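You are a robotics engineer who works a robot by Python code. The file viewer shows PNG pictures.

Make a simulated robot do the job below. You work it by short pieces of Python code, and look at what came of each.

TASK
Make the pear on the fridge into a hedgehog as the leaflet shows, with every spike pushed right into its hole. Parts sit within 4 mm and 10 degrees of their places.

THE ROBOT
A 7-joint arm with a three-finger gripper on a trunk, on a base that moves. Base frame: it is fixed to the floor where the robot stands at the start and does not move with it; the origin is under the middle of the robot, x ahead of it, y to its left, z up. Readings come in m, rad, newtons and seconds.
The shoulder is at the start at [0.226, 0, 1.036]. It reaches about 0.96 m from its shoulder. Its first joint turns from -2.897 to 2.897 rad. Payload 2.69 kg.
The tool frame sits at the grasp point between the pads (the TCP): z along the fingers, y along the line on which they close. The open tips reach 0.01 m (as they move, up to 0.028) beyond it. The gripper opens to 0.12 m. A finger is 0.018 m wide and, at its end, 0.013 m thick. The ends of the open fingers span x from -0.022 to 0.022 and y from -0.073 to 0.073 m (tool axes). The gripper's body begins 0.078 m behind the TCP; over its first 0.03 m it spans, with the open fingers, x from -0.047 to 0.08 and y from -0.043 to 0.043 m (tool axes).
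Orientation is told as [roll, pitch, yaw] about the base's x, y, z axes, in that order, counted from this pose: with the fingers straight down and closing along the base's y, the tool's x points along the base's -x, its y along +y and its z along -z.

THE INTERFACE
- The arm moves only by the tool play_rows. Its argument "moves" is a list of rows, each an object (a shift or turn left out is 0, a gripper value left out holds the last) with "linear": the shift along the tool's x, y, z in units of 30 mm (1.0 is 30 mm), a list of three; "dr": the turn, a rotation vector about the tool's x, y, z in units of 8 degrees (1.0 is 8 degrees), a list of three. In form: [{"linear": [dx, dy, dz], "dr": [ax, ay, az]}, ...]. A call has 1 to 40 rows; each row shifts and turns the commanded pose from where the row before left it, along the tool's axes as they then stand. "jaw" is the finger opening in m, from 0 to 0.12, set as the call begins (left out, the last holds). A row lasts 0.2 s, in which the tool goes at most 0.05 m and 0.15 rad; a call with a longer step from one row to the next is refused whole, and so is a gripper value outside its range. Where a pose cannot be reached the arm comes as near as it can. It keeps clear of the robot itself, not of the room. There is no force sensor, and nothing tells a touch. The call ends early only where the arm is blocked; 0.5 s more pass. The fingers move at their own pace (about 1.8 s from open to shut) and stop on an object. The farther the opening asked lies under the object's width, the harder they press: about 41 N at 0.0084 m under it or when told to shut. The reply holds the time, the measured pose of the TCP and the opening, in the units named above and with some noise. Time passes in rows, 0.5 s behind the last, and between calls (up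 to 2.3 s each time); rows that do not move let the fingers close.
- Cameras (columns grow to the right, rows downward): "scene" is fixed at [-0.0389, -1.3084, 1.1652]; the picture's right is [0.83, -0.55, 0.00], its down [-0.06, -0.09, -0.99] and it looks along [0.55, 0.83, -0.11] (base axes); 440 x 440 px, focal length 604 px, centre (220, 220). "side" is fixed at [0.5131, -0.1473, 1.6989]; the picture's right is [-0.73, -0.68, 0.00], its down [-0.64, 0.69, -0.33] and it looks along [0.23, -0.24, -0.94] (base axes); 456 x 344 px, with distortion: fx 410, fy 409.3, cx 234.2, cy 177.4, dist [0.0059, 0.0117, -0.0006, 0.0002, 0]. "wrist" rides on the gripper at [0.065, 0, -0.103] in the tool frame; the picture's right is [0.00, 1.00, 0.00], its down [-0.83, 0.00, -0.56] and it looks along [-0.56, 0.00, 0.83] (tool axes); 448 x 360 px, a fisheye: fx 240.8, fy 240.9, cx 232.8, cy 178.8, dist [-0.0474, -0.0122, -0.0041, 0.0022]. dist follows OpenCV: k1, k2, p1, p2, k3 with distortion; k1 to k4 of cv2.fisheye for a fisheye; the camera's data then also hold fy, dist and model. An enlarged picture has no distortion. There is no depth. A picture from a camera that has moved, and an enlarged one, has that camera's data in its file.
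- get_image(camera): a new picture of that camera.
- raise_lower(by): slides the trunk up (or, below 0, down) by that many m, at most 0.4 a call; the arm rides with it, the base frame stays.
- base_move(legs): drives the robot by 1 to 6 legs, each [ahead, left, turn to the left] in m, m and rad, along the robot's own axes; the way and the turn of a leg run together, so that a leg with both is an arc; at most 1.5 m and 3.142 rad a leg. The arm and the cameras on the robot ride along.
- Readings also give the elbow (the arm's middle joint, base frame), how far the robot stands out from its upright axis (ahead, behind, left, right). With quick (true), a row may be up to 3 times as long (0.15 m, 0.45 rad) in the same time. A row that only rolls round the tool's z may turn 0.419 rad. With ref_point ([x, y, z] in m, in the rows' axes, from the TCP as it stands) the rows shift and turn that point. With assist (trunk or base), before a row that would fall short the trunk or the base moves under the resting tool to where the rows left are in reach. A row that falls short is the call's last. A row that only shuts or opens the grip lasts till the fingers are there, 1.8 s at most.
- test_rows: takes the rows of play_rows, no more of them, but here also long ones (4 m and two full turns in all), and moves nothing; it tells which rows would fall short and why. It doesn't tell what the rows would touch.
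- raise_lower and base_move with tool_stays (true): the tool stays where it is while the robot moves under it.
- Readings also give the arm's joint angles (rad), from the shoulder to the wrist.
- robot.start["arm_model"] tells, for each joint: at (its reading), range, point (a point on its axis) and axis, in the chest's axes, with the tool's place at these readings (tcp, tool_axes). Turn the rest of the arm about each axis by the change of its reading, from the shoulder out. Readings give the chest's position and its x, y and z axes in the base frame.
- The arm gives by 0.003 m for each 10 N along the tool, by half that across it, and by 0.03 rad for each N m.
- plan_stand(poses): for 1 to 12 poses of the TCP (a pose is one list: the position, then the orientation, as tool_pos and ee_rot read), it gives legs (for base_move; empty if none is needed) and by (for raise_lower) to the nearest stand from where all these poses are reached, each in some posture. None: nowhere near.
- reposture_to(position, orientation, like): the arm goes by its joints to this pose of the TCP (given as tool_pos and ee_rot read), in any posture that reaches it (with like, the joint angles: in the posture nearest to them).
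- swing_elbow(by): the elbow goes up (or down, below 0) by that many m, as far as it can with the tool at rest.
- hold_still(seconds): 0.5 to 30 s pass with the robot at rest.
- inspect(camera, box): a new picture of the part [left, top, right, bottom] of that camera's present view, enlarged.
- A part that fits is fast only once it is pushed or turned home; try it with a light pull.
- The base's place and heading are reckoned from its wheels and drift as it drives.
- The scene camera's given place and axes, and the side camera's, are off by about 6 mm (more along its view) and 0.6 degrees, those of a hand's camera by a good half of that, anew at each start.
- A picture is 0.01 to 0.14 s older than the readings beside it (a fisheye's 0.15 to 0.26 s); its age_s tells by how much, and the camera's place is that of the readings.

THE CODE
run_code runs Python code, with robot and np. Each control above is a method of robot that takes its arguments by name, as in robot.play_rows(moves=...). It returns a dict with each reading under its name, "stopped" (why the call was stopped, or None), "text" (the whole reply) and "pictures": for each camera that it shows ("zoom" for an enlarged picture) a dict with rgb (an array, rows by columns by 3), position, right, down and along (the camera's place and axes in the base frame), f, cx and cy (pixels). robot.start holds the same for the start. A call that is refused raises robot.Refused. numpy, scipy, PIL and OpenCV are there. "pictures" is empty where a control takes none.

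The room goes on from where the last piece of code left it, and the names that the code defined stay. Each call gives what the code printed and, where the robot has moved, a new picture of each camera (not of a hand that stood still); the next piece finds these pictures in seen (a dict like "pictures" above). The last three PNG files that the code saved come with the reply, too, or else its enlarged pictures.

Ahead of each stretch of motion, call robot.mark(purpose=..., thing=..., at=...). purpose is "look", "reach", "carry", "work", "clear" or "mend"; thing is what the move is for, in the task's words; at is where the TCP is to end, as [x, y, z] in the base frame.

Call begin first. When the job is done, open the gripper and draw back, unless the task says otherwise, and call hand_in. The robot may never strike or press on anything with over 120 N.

Request:
begin()

```text
The code runs in /workdir/runs/start0.
time: 0.0
tool_pos: [0.3523, -0.2898, 1.1303]
ee_rot: [-0.001, -0.002, -0.001]
gripper_width: 0.1199
joint angles: [-0.075, 2.084, 0.901, 1.97, 0.799, 1.883, 0.935]
elbow: [0.5309, -0.0066, 1.2311]
trunk travel left (down, up): [-0.613, 0.0]
robot x, y, heading: [-0.0017, -0.0015, 0.001]
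stands out: [0.609, 0.306, 0.306, 0.371]
chest position: [0.1249, 0.0007, 1.0371]
chest axes: [[1.0, 0.0, 0.0], [0.0, 1.0, 0.0], [0.0, 0.0, 1.0]]
at 0 s; pictures: scene, wrist, side
```

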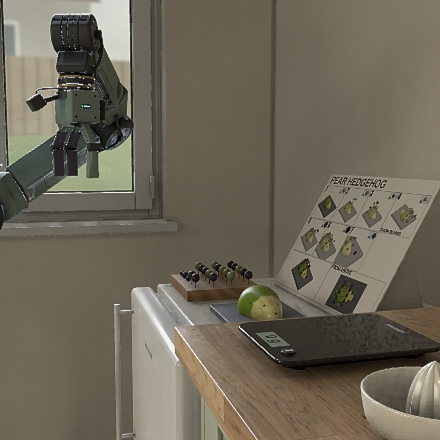

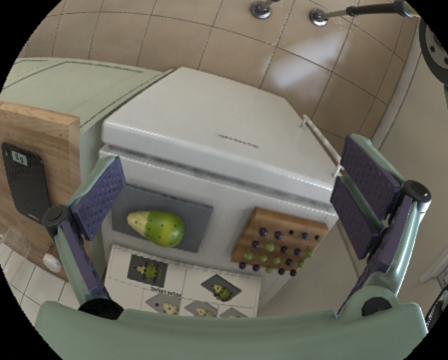

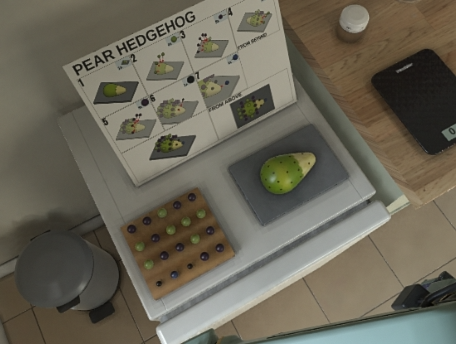

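```python
print(robot.start.keys())
print(robot.start["arm_model"])
for k,v in robot.start["pictures"].items():
    print(k,{a:b for a,b in v.items() if a!='rgb'})
r=robot.inspect(camera="side",box=[55,0,305,190])
print(r["text"])
r=robot.inspect(camera="scene",box=[270,165,440,335])
print(r["text"])
print({a:b for a,b in r["pictures"]["zoom"].items() if a!='rgb'}, r["pictures"]["zoom"]["rgb"].shape)
```

```text
dict_keys(['stopped', 'text', 'time', 'tool_pos', 'ee_rot', 'gripper_width', 'joint angles', 'elbow', 'trunk travel left (down, up)', 'robot x, y, heading', 'stands out', 'chest position', 'chest axes', 'pictures', 'arm_model'])
{'at': [-0.07487, 2.08445, 0.90024, 1.96978, 0.79971, 1.88373, 0.93619], 'range': [[-2.86234, 2.86234], [-1.15192, 2.16421], [-2.56563, 2.56563], [0.03491, 2.56563], [-2.86234, 2.86234], [-2.00713, 2.00713], [-3.00197, 3.00197]], 'point': [[0.1, 0.0, 0.1], [0.1, 0.0, 0.0], [0.1938, 0.007, 0.0531], [0.404, -0.0049, 0.196], [0.3639, -0.1021, 0.2548], [0.2258, -0.2897, 0.3302], [0.2258, -0.2897, 0.2602]], 'axis': [[0.0, 0.0, -1.0], [0.0748, -0.9972, 0.0], [0.8685, 0.0651, 0.4914], [0.4304, -0.5909, -0.6824], [-0.564, -0.7662, 0.3078], [0.8054, -0.5928, 0.0], [0.0, -0.0001, -1.0]], 'slides': [False, False, False, False, False, False, False], 'tcp': [0.2258, -0.2897, 0.0948], 'tool_axes': [[-1.0, -0.0001, 0.0], [-0.0001, 1.0, -0.0001], [0.0, -0.0001, -1.0]]}
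scene {'position': array([-0.0389, -1.3084,  1.1652]), 'right': array([ 0.8336, -0.5524,  0.    ]), 'down': array([-0.0602, -0.0908, -0.994 ]), 'along': array([ 0.5491,  0.8286, -0.1089]), 'f': 604.4, 'cx': 220.0, 'cy': 220.0, 'age_s': 0.036}
wrist {'position': array([ 0.2872, -0.2877,  1.235 ]), 'right': array([-4.1e-03,  1.0e+00,  1.0e-04]), 'down': array([0.8315, 0.0033, 0.5555]), 'along': array([ 0.5555,  0.0023, -0.8316]), 'f': 240.8, 'cx': 232.8, 'cy': 178.8, 'fy': 240.9, 'dist': array([-0.0474, -0.0122, -0.0041,  0.0022]), 'model': 'fisheye', 'age_s': 0.245}
side {'position': array([ 0.5131, -0.1473,  1.6989]), 'right': array([-0.7323, -0.681 ,  0.    ]), 'down': array([-0.6419,  0.6902, -0.3339]), 'along': array([ 0.2274, -0.2445, -0.9426]), 'f': 410.0, 'cx': 234.2, 'cy': 177.4, 'fy': 409.3, 'dist': array([ 0.0059,  0.0117, -0.0006,  0.0002,  0.    ]), 'model': 'radial', 'age_s': 0.077}
1.83 times; it has an f, cx and cy of its own
2.59 times; it has an f, cx and cy of its own
{'position': array([-0.0389, -1.3084,  1.1652]), 'right': array([ 0.8336, -0.5524,  0.    ]), 'down': array([-0.0602, -0.0908, -0.994 ]), 'along': array([ 0.5491,  0.8286, -0.1089]), 'f': 1564.4, 'cx': -129.4, 'cy': 142.4, 'age_s': 0.036} (440, 440, 3)
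at 0 s; pictures: 002_zoom.png, 003_zoom.png
```

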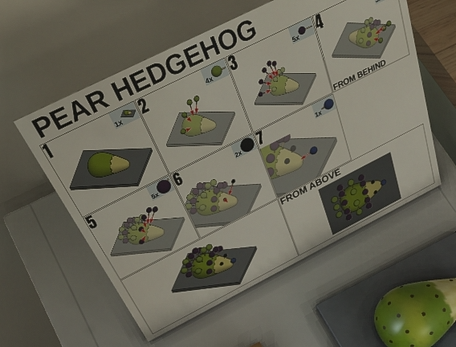

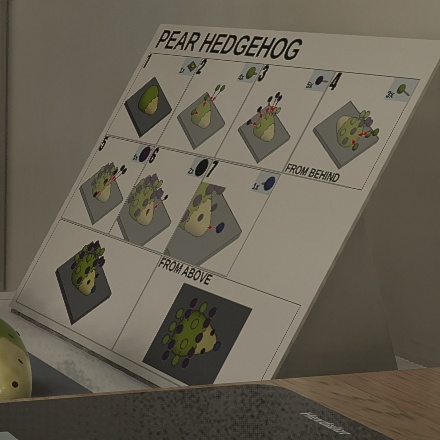

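```python
from PIL import Image
import cv2
def Z(cam,box):
    return robot.inspect(camera=cam,box=box)["pictures"]["zoom"]
def save(img,name,s=1):
    im=Image.fromarray(img)
    if s!=1: im=im.resize((int(im.width*s),int(im.height*s)),Image.LANCZOS)
    im.save(name)
def bright(img,g=1.5):
    return np.clip(img.astype(float)*g,0,255).astype(np.uint8)
a=[Z("side",b)["rgb"] for b in ([120,35,196,92],[170,15,246,72],[215,-0,291,57],[100,92,176,149])]
print([x.shape for x in a])
save(bright(np.vstack([np.hstack(a[:2]),np.hstack(a[2:])])),"a.png",1.5)
a=[Z("side",b)["rgb"] for b in ([140,80,216,137],[185,62,261,119],[135,118,211,175],[215,76,291,133])]
save(bright(np.vstack([np.hstack(a[:2]),np.hstack(a[2:])])),"b.png",1.5)
a=[Z("side",b)["rgb"] for b in ([110,180,250,300],[245,140,330,204])]
print([x.shape for x in a])
save(bright(a[0]),"c.png",2)
```

```text
[(347, 456, 3), (347, 456, 3), (347, 456, 3), (347, 456, 3)]
[(347, 456, 3), (347, 456, 3)]
at 0 s; pictures: a.png, b.png, c.png
```

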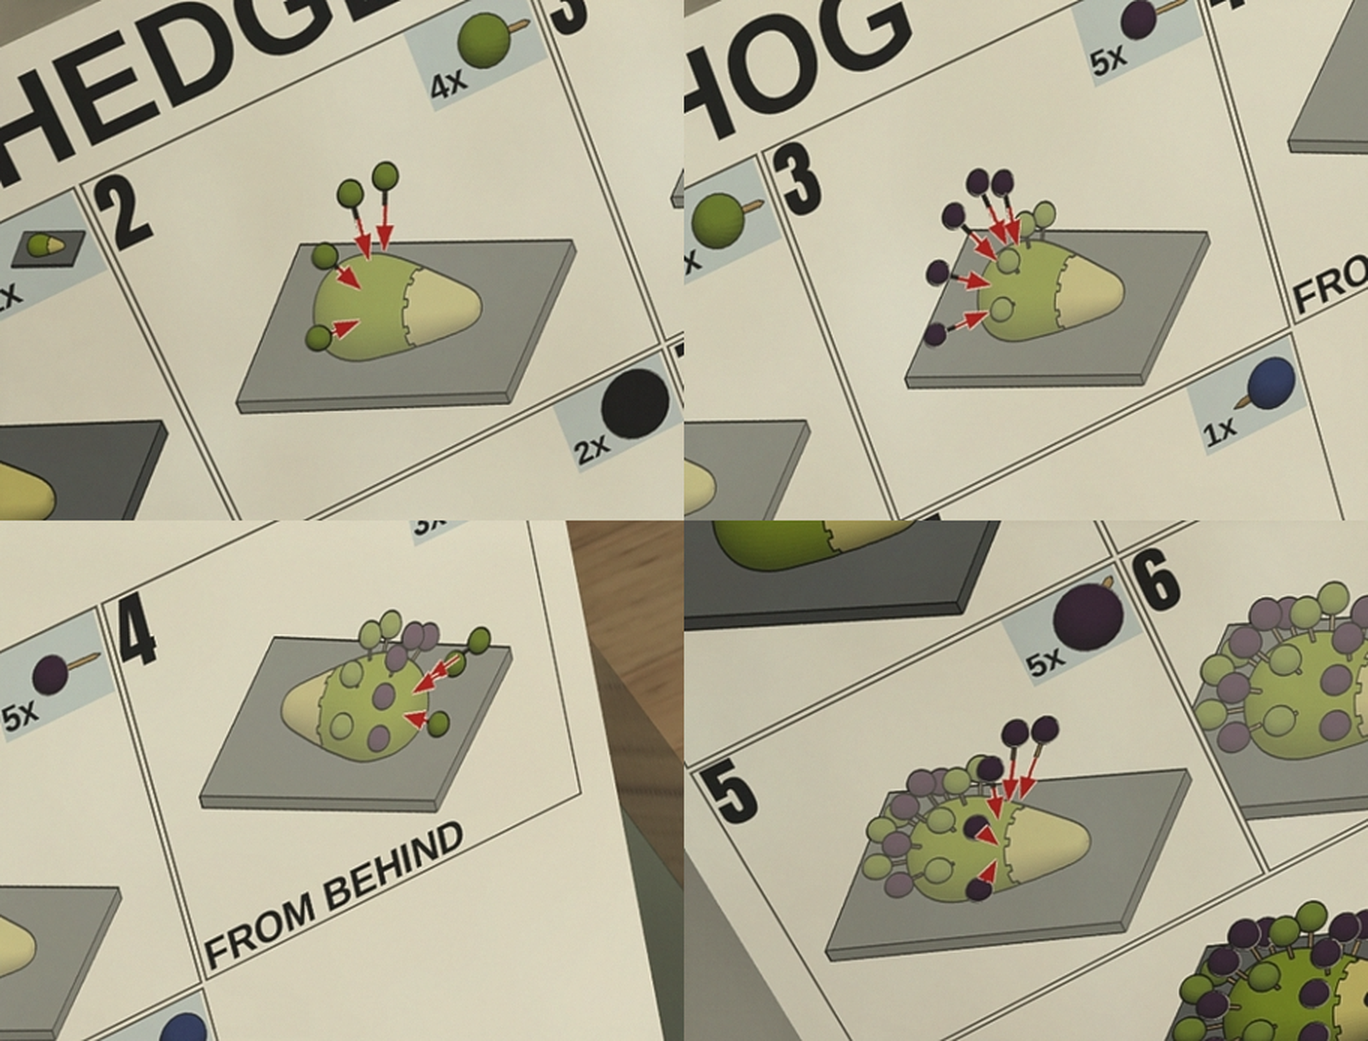

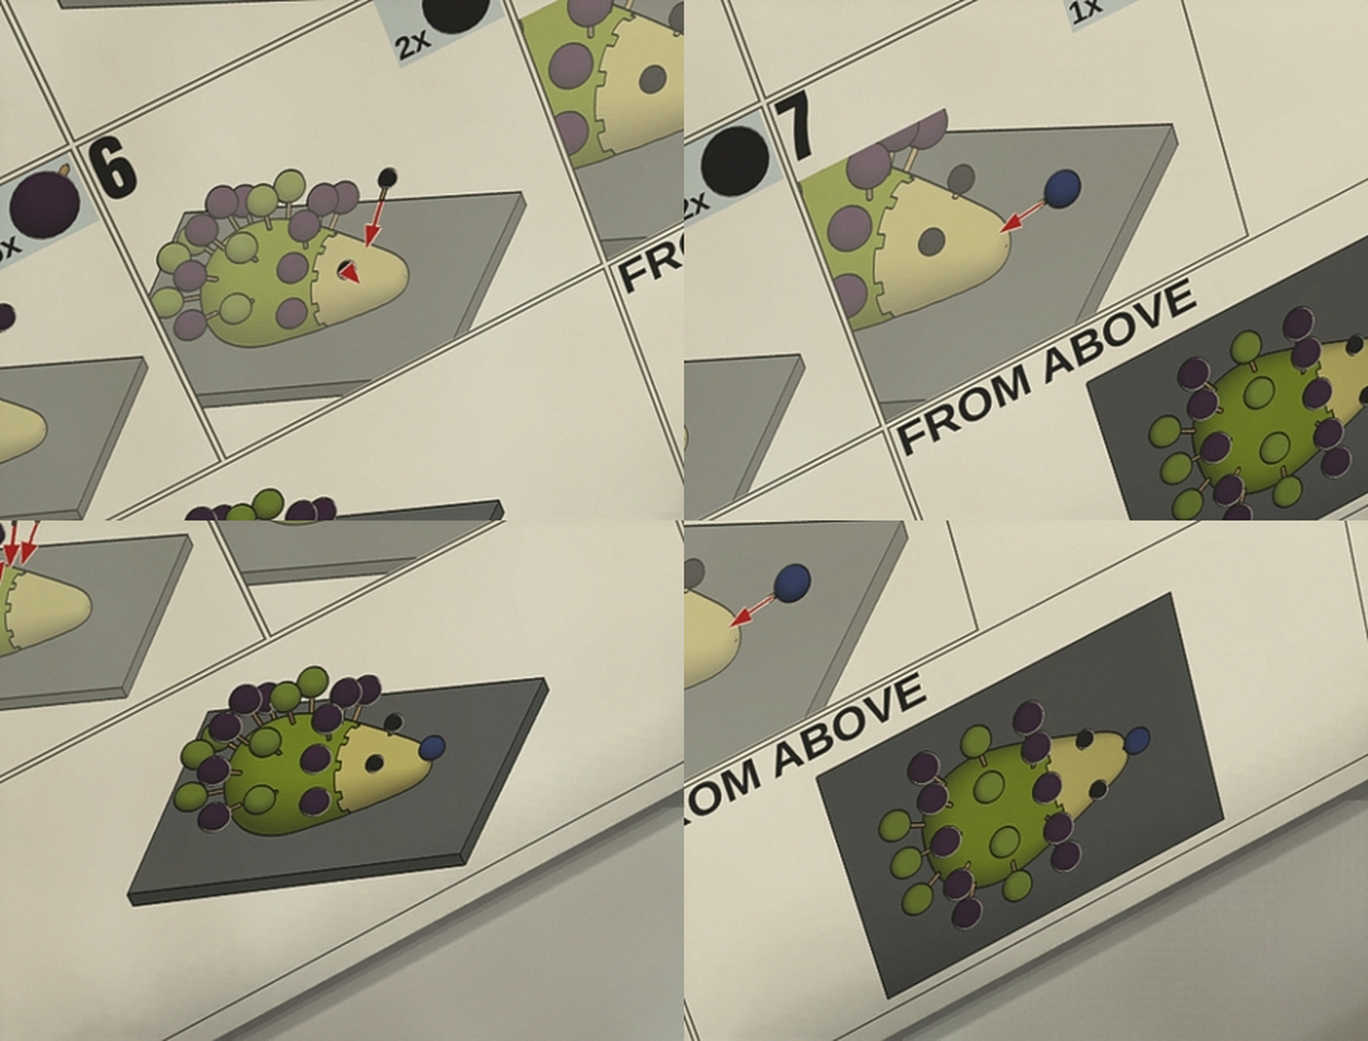

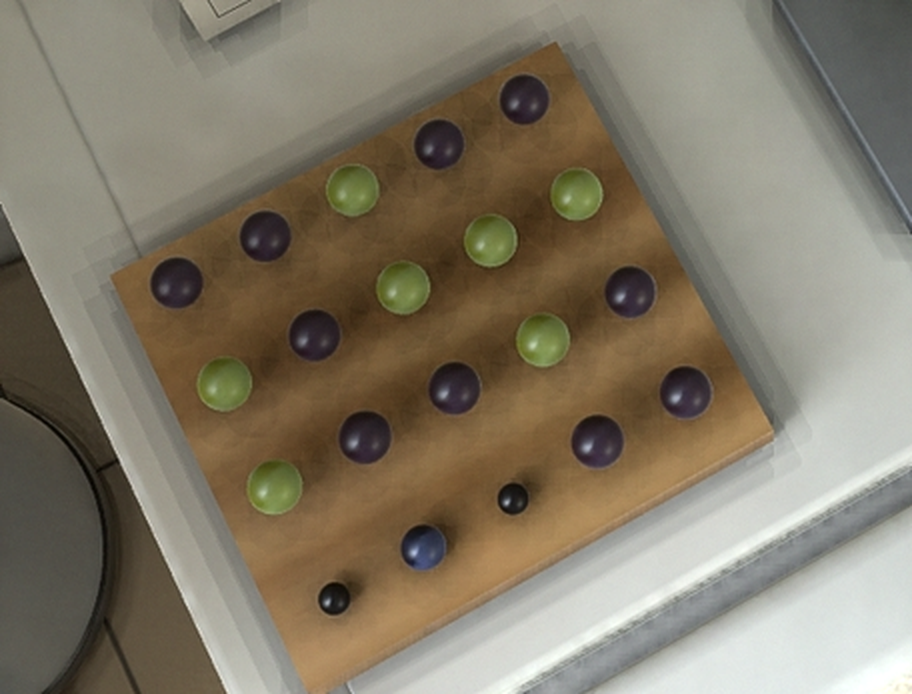

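```python
zs_pear=Z("side",[250,145,326,202])
save(bright(zs_pear["rgb"]),"a.png",2.5)
zc_pear=Z("scene",[223,265,297,339])
zc_rack=Z("scene",[165,235,260,330])
save(bright(np.hstack([zc_pear["rgb"],zc_rack["rgb"]])),"b.png",1.8)
zw_pear=Z("wrist",[118,198,194,259])
zw_rack=Z("wrist",[225,200,335,288])
save(bright(np.hstack([zw_pear["rgb"],zw_rack["rgb"]]),1.2),"c.png",1.8)
for z in (zs_pear,zc_pear,zc_rack,zw_pear,zw_rack): print({a:b for a,b in z.items() if a!='rgb'},z['rgb'].shape)
```

```text
{'position': array([ 0.5131, -0.1473,  1.6989]), 'right': array([-0.7323, -0.681 ,  0.    ]), 'down': array([-0.6419,  0.6902, -0.3339]), 'along': array([ 0.2274, -0.2445, -0.9426]), 'f': 2461.2, 'cx': -95.1, 'cy': 196.9, 'age_s': 0.077} (347, 456, 3)
{'position': array([-0.0389, -1.3084,  1.1652]), 'right': array([ 0.8336, -0.5524,  0.    ]), 'down': array([-0.0602, -0.0908, -0.994 ]), 'along': array([ 0.5491,  0.8286, -0.1089]), 'f': 3594.0, 'cx': -17.8, 'cy': -267.6, 'age_s': 0.036} (440, 440, 3)
{'position': array([-0.0389, -1.3084,  1.1652]), 'right': array([ 0.8336, -0.5524,  0.    ]), 'down': array([-0.0602, -0.0908, -0.994 ]), 'along': array([ 0.5491,  0.8286, -0.1089]), 'f': 2799.5, 'cx': 254.7, 'cy': -69.5, 'age_s': 0.036} (440, 440, 3)
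{'position': array([ 0.2872, -0.2877,  1.235 ]), 'right': array([-4.1e-03,  1.0e+00,  1.0e-04]), 'down': array([0.8315, 0.0033, 0.5555]), 'along': array([ 0.5555,  0.0023, -0.8316]), 'f': 1153.0, 'cx': 635.9, 'cy': -44.8, 'age_s': 0.245} (448, 448, 3)
{'position': array([ 0.2872, -0.2877,  1.235 ]), 'right': array([-4.1e-03,  1.0e+00,  1.0e-04]), 'down': array([0.8315, 0.0033, 0.5555]), 'along': array([ 0.5555,  0.0023, -0.8316]), 'f': 832.1, 'cx': 29.1, 'cy': -36.4, 'age_s': 0.245} (448, 448, 3)
at 0 s; pictures: a.png, b.png, c.png
```

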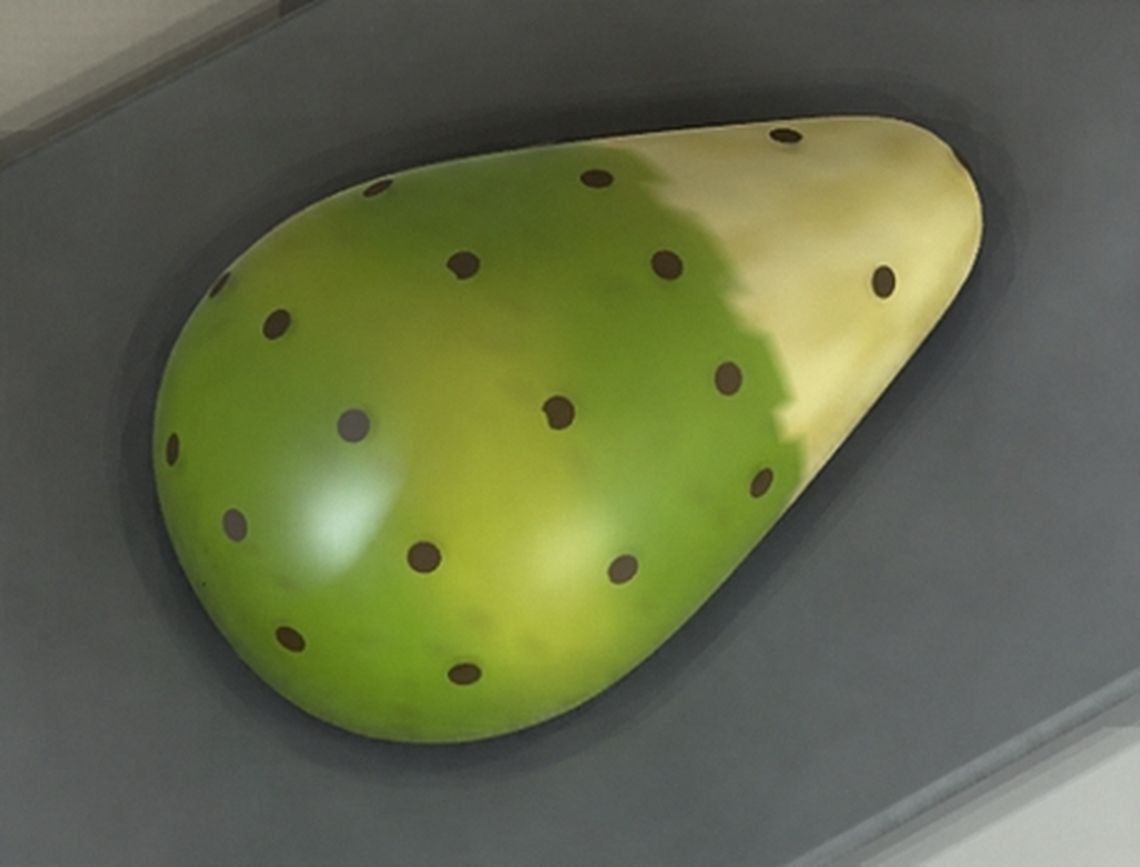

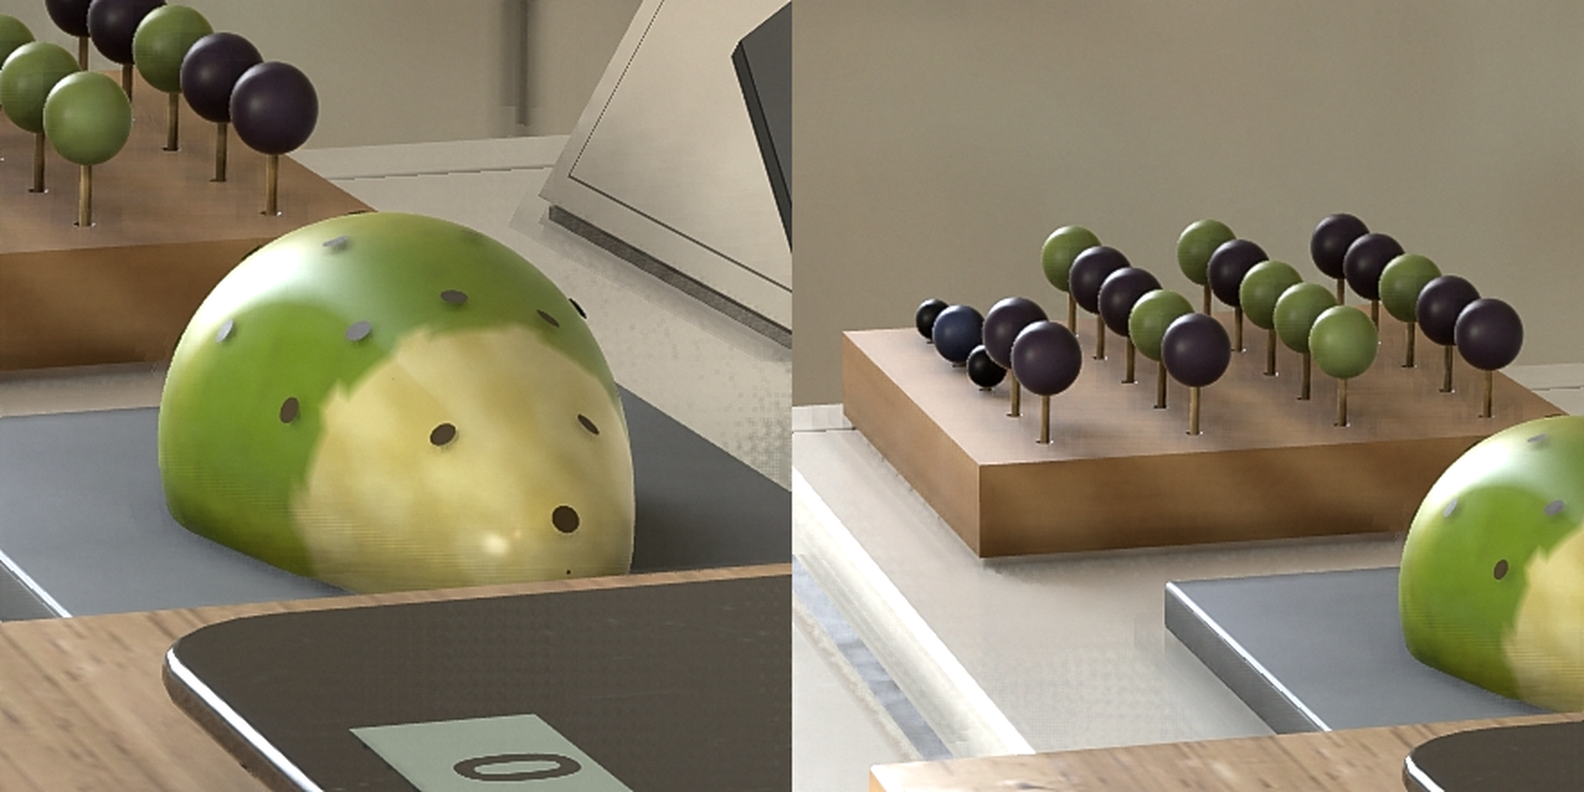

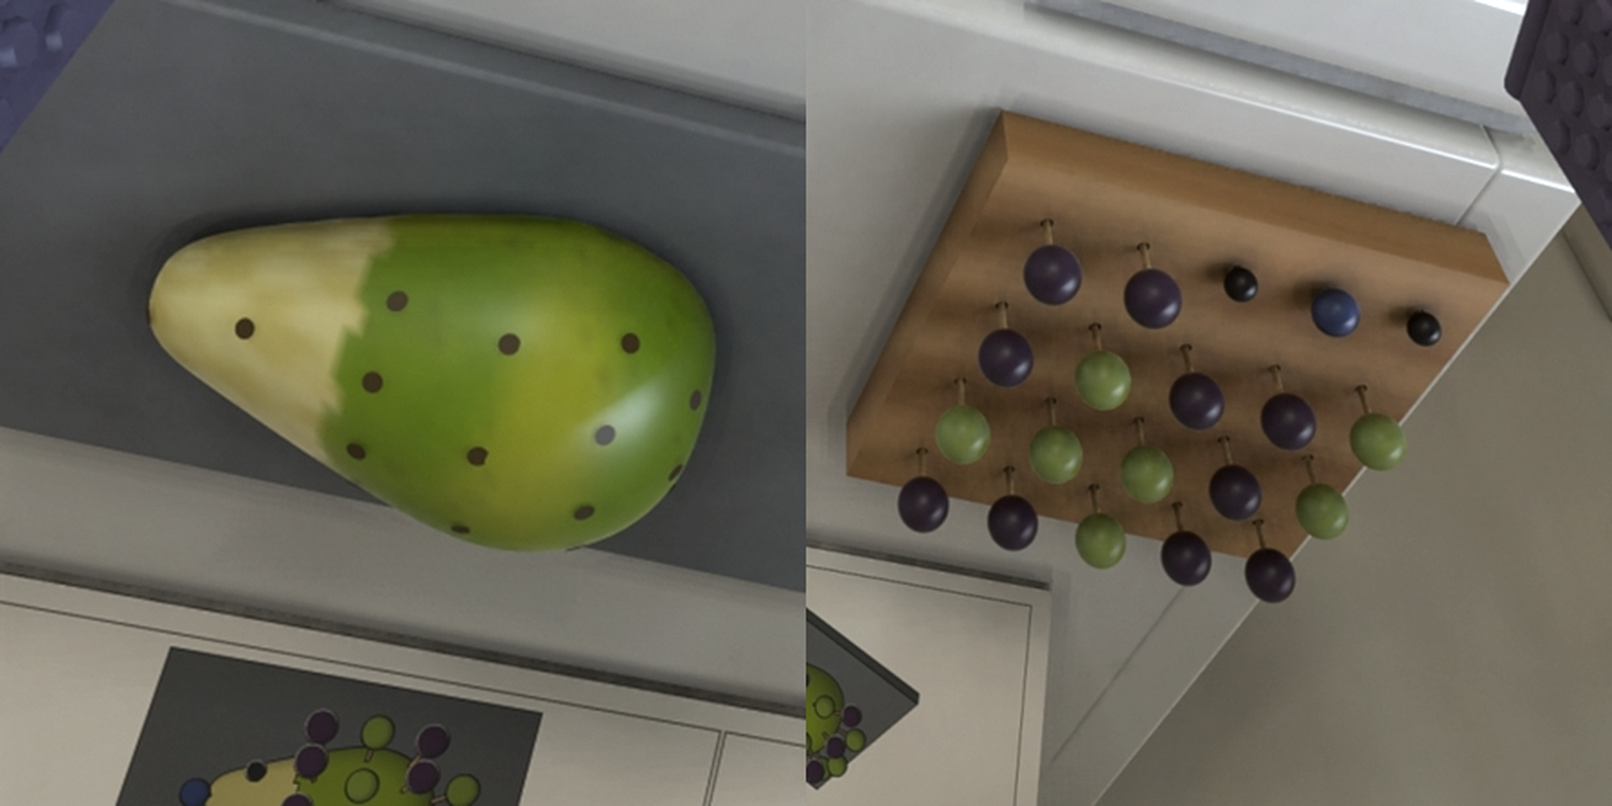

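```python
import pickle, os
from scipy.spatial.transform import Rotation as Rot
from scipy.optimize import least_squares
np.set_printoptions(precision=4,suppress=True,linewidth=160)
def camR(p):
    M=np.array([p['right'],p['down'],p['along']]).T.astype(float)
    U,S,Vt=np.linalg.svd(M); return U@Vt
def ray(p,u,v):
    if p.get('model')=='fisheye':
        K=np.array([[p['f'],0,p['cx']],[0,p['fy'],p['cy']],[0,0,1]])
        x,y=cv2.fisheye.undistortPoints(np.array([[[u,v]]],float),K,np.array(p['dist'],float))[0,0]
    elif p.get('model')=='radial':
        K=np.array([[p['f'],0,p['cx']],[0,p['fy'],p['cy']],[0,0,1]])
        x,y=cv2.undistortPoints(np.array([[[u,v]]],float),K,np.array(p['dist'],float))[0,0]
    else:
        x,y=(u-p['cx'])/p['f'],(v-p['cy'])/p['f']
    d=camR(p)@np.array([x,y,1.]); return np.array(p['position'],float),d/np.linalg.norm(d)
def tri(rays):
    A=np.zeros((3,3));b=np.zeros(3)
    for o,d in rays:
        M=np.eye(3)-np.outer(d,d);A+=M;b+=M@o
    X=np.linalg.solve(A,b)
    return X,[np.linalg.norm(np.cross(X-o,d))*1000 for o,d in rays]
def onz(r,z):
    o,d=r; return o+d*(z-o[2])/d[2]
# rough
S=lambda u,v:ray(zs_pear,u/2.5,v/2.5)
C=lambda u,v:ray(zc_pear,u/1.8,v/1.8)
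W=lambda u,v:ray(zw_pear,u/1.8,v/1.8)
print(tri([S(883,282),C(442,434),W(245,328)]))
print(tri([S(762,483),C(289,410),W(397,301)]))
print(tri([S(728,378),C(358,331),W(372,382)]))
print(tri([S(667,265),C(453,297),W(356,452)]))
print(tri([S(623,569),C(226,331),W(509,344)]))
print(tri([S(558,412),C(336,243),W(477,456)]))
sc=robot.start['pictures']['scene']; sd=robot.start['pictures']['side']; wr=robot.start['pictures']['wrist']
save(bright(sd['rgb']),'a.png',3)
save(bright(sc['rgb'],1.3),'b.png',2.5)
save(bright(wr['rgb'],1.3),'c.png',3)
```

```text
(array([ 0.6103, -0.4812,  0.9032]), [np.float64(2.0811104312761057), np.float64(7.826320785703104), np.float64(5.987022382832426)])
(array([ 0.6039, -0.4476,  0.9011]), [np.float64(2.123725119877188), np.float64(7.968321506245133), np.float64(6.08890539753771)])
(array([ 0.6155, -0.4513,  0.914 ]), [np.float64(2.1704367068354733), np.float64(7.917794273424113), np.float64(6.00587813719994)])
(array([ 0.6316, -0.4564,  0.919 ]), [np.float64(2.028082808312403), np.float64(7.935474600180334), np.float64(6.161254798532259)])
(array([ 0.609 , -0.4222,  0.909 ]), [np.float64(2.1103633832899327), np.float64(7.865914302899426), np.float64(6.020477151521037)])
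(array([ 0.6278, -0.4283,  0.9235]), [np.float64(2.142736010715775), np.float64(7.941506481514668), np.float64(6.069977152360592)])
at 0 s; pictures: a.png, b.png, c.png
```

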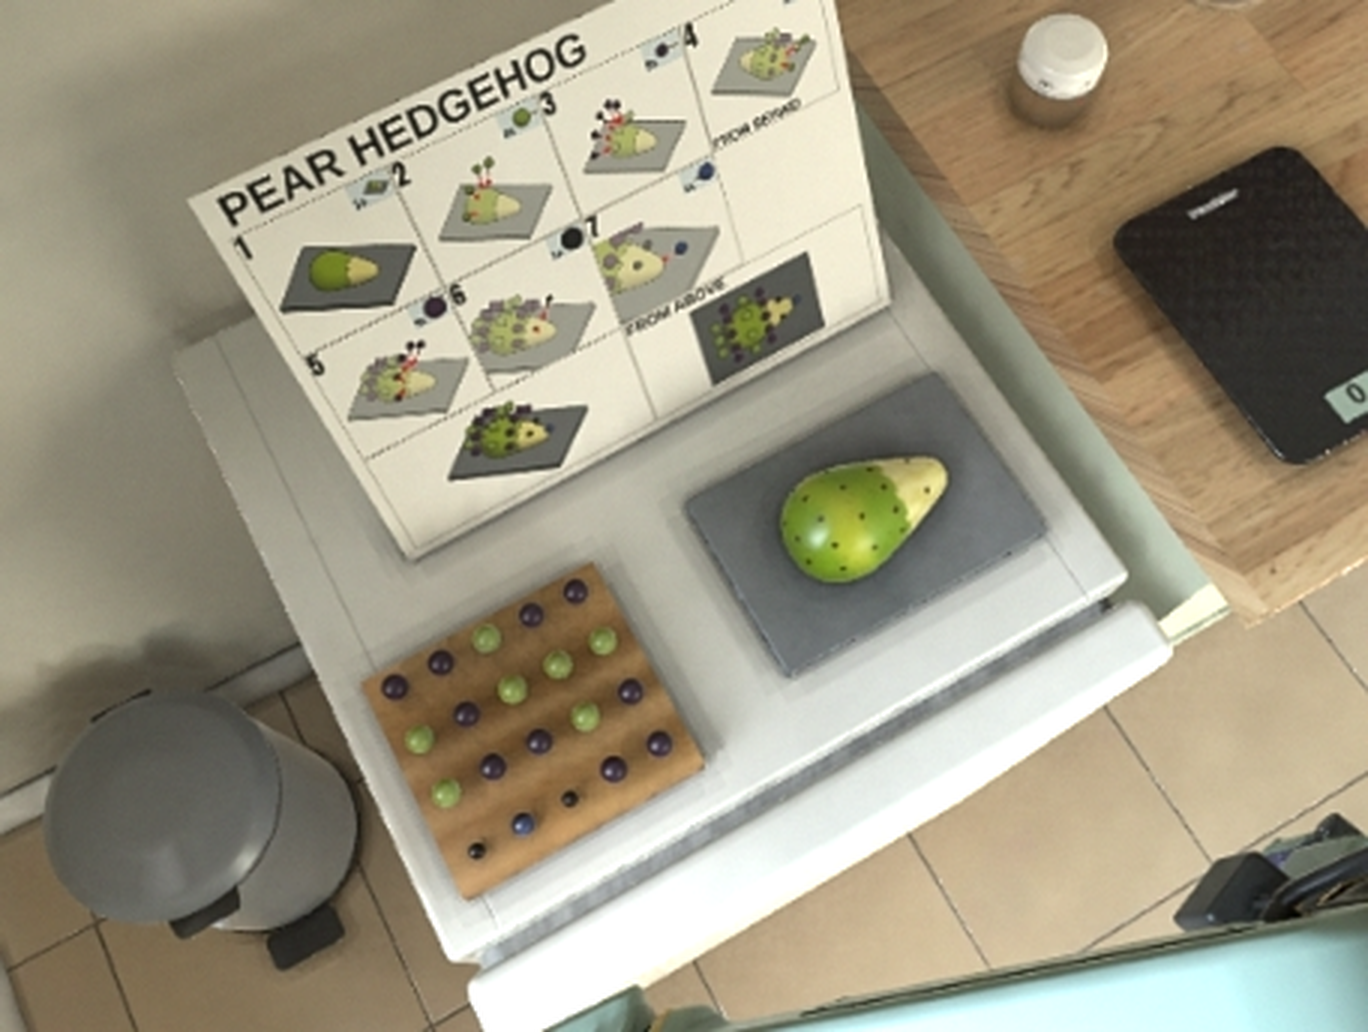

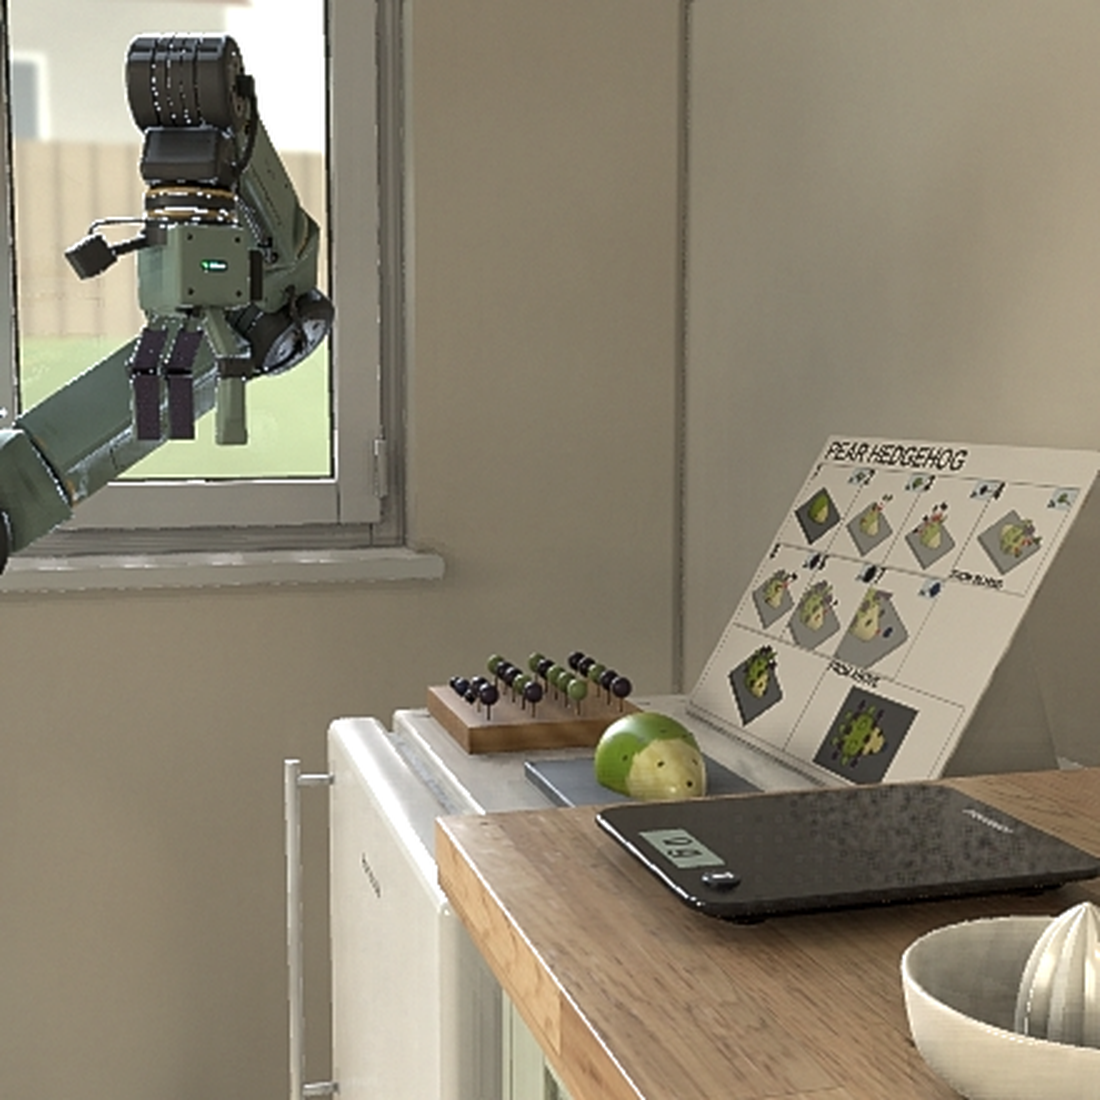

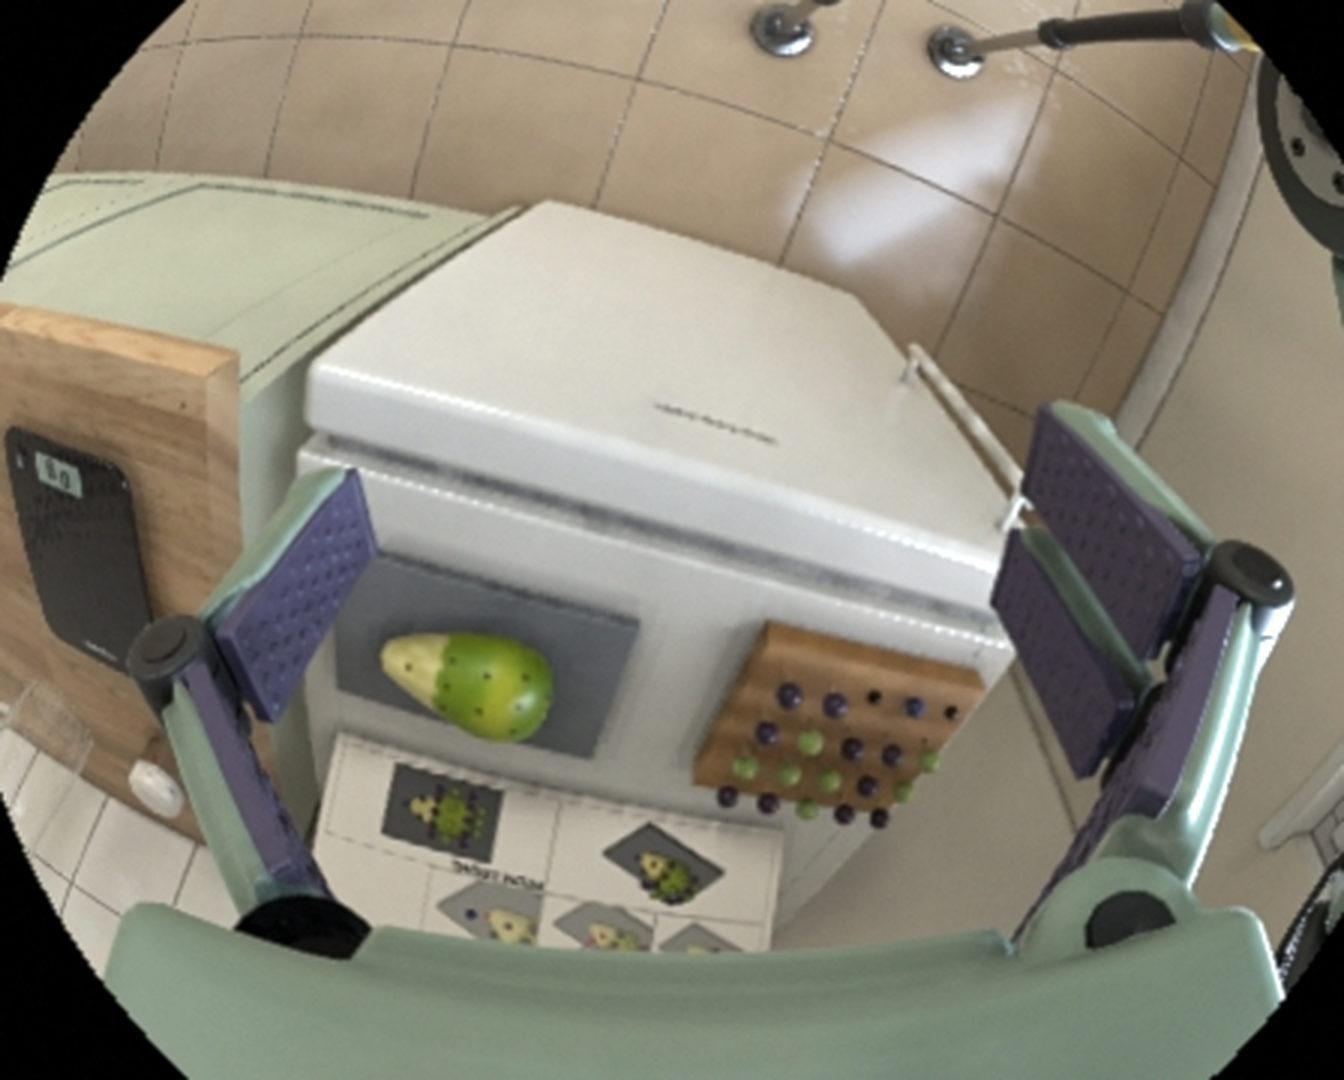

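```python
from scipy.ndimage import map_coordinates, gaussian_filter
def edge_pts(img,u,v,rmin,rmax,n=72,sig=0.7,shape=None):
    # u,v continuous px coords; returns strongest colour edge on radial lines
    im=gaussian_filter(img.astype(float),(sig,sig,0))
    th=np.linspace(0,2*np.pi,n,endpoint=False)
    pts=[];st=[]
    for t in th:
        d=np.array([np.cos(t),np.sin(t)])
        if shape is None: r0,r1=rmin,rmax
        else:
            rr=1/np.sqrt(d@shape@d); r0,r1=max(rr+rmin,0.2),rr+rmax
        rs=np.arange(r0,r1,0.1)
        x=u+rs*d[0]-0.5;y=v+rs*d[1]-0.5
        prof=np.stack([map_coordinates(im[...,c],[y,x],order=1,mode='nearest') for c in range(3)],1)
        g=np.linalg.norm(np.gradient(gaussian_filter(prof,(4,0),mode='nearest'),axis=0),axis=1)
        i=np.argmax(g)
        if i<=1 or i>=len(rs)-2: continue
        pts.append([u+rs[i]*d[0],v+rs[i]*d[1]]);st.append(g[i])
    return np.array(pts),np.array(st)
def fit_ell(pts,x0=None):
    c=pts.mean(0); 
    if x0 is None:
        Cv=np.cov((pts-c).T)*2; w,V=np.linalg.eigh(Cv)
        x0=[c[0],c[1],np.sqrt(w[1]),np.sqrt(w[0]),np.arctan2(V[1,1],V[0,1])]
    def res(x):
        d=pts-x[:2];ca,sa=np.cos(x[4]),np.sin(x[4])
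        a=(d[:,0]*ca+d[:,1]*sa);b=(-d[:,0]*sa+d[:,1]*ca)
        q=np.sqrt((a/x[2])**2+(b/x[3])**2); g=np.sqrt((a/x[2]**2)**2+(b/x[3]**2)**2)/q
        return (q-1)/g
    s=least_squares(res,x0,loss='cauchy',f_scale=0.25)
    return s.x,np.median(np.abs(s.fun))
def ellQ(x):
    ca,sa=np.cos(x[4]),np.sin(x[4]);R=np.array([[ca,-sa],[sa,ca]])
    return R@np.diag([1/x[2]**2,1/x[3]**2])@R.T
def find_ell(img,u,v,r,lo=0.15,hi=1.4,band=1.5):
    pts,st=edge_pts(img,u,v,lo*r,hi*r)
    x,e=fit_ell(pts)
    for k in range(2):
        pts,st=edge_pts(img,x[0],x[1],-band,band,shape=ellQ(x))
        x,e=fit_ell(pts,x)
    return x,e,pts
def draw_ells(img,ells,s=3,g=1.4):
    im=cv2.resize(bright(img,g),None,fx=s,fy=s,interpolation=cv2.INTER_CUBIC)
    for k,x in ells.items():
        cv2.ellipse(im,(int((x[0]*s-.5)*16),int((x[1]*s-.5)*16)),(int(abs(x[2])*s*16),int(abs(x[3])*s*16)),np.degrees(x[4]),0,360,(255,0,0),1,cv2.LINE_AA,4)
        cv2.putText(im,str(k),(int((x[0]+x[2])*s),int((x[1]-x[2])*s)),0,0.55,(255,255,255),1,cv2.LINE_AA)
    return im
# names: rows A (front purple,5) B (green,4) C (purple,5) D (green,3), E eyes, N nose; index 0 = side toward the robot
hs={'A0':(762,483),'A1':(728,378),'A2':(667,265),'A3':(597,178),'B0':(623,569),'B1':(558,412),'B2':(463,265),'B3':(378,188),
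'C0':(464,674),'C1':(424,557),'C2':(353,425),'C3':(276,324),'C4':(221,285),'D0':(290,639),'D1':(235,524),'D2':(173,450),'E0':(883,282),'E1':(786,135)}
hc={'A0':(289,410),'A1':(358,331),'A2':(453,297),'A3':(548,318),'B0':(226,331),'B1':(336,243),'E0':(442,434),'E1':(588,424),'N':(565,519)}
hw={'A0':(397,301),'A1':(372,382),'A2':(356,452),'B0':(509,344),'B1':(477,456),'B2':(460,529),'C0':(630,343),'C1':(605,435),'C2':(584,512),'D0':(695,400),'D1':(675,472),'E0':(245,328)}
E_s={k:find_ell(zs_pear['rgb'],u/2.5,v/2.5,6.5)[0] for k,(u,v) in hs.items()}
E_c={k:find_ell(zc_pear['rgb'],u/1.8,v/1.8,7.5)[0] for k,(u,v) in hc.items()}
E_w={k:find_ell(zw_pear['rgb'],u/1.8,v/1.8,5.8)[0] for k,(u,v) in hw.items()}
save(draw_ells(zs_pear['rgb'],E_s),'a.png');save(draw_ells(zc_pear['rgb'],E_c),'b.png');save(draw_ells(zw_pear['rgb'],E_w),'c.png')
for E in (E_s,E_c,E_w):
    for k,x in E.items(): print(k,x)
z2=Z("side",[250,145,326,202]); print(np.abs(z2['rgb'].astype(int)-zs_pear['rgb']).mean())
```

```text
A0 [304.6163 193.3638   6.516    3.5889   2.123 ]
A1 [291.357  151.6117   6.6882   5.505    1.6003]
A2 [266.8807 106.1575   6.6752   5.5236  -2.5084]
A3 [238.7764  71.5528   6.5976   3.6476  -3.1003]
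B0 [249.1217 227.8923   6.7059   5.0379   2.3987]
B1 [223.5038 165.1856   6.7966   6.2986   1.1883]
B2 [185.5126 106.083    6.4675   5.3101  -3.1783]
B3 [151.4076  74.2383   6.9185   2.905    2.5859]
C0 [185.9122 269.8177   6.7285   4.3335   3.0541]
C1 [169.6329 223.0899   6.7721   6.248   -2.9954]
C2 [141.423  170.4729   6.7822   6.4762   2.062 ]
C3 [110.7313 129.8628   6.7261   4.546    2.2389]
C4 [ 88.0916 114.1787   6.5555   1.2693   2.2247]
D0 [116.2408 255.8582   6.597    4.0196  -2.5123]
D1 [ 94.0269 210.2371   6.632    4.7665   1.2628]
D2 [ 69.1492 179.8688   6.4486   2.4229   1.6754]
E0 [353.4805 112.8862   6.4438   4.6683   1.5863]
E1 [314.3371  54.3408   6.4648   2.8086  -3.0229]
A0 [160.826  227.9368   7.5359   4.7077   1.9756]
A1 [198.8545 183.7514   7.4104   4.4633   2.6443]
A2 [252.1912 164.7801   7.7412   3.3963  -3.0304]
A3 [304.5341 176.9189   7.7824   1.6951  -2.5248]
B0 [124.6198 181.89     8.8103   3.4437   2.0377]
B1 [185.922  137.1995   6.8898   4.134    3.0144]
E0 [246.053  241.4391   7.7473   5.2752   2.5553]
E1 [326.8511 235.9575   7.7182   2.1814  -2.3837]
N [314.2105 288.5491   7.9901   6.9417   0.8109]
A0 [220.8171 167.5106   6.2764   5.2603   2.5219]
A1 [207.0695 212.5534   5.8375   5.7172   1.1745]
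A2 [197.9967 250.8939   5.7624   3.8322  -2.5461]
B0 [283.0591 191.3955   6.1811   5.7644   2.5033]
B1 [265.4322 253.6885   5.7158   5.1919   2.8944]
B2 [256.0757 294.2681   5.3594   2.2214  -2.9767]
C0 [350.3896 190.8425   5.6717   5.1699   1.2937]
C1 [336.3604 241.8961   6.1729   5.026    2.4139]
C2 [324.615  284.8779   6.0197   3.6926   2.7483]
D0 [386.6758 222.3927   5.6151   3.0096   1.8089]
D1 [375.3253 262.5076   5.6607   1.5749   2.2279]
E0 [136.1032 182.732    5.8053   5.2667   1.762 ]
0.801481369128874
at 0 s; pictures: a.png, b.png, c.png
```

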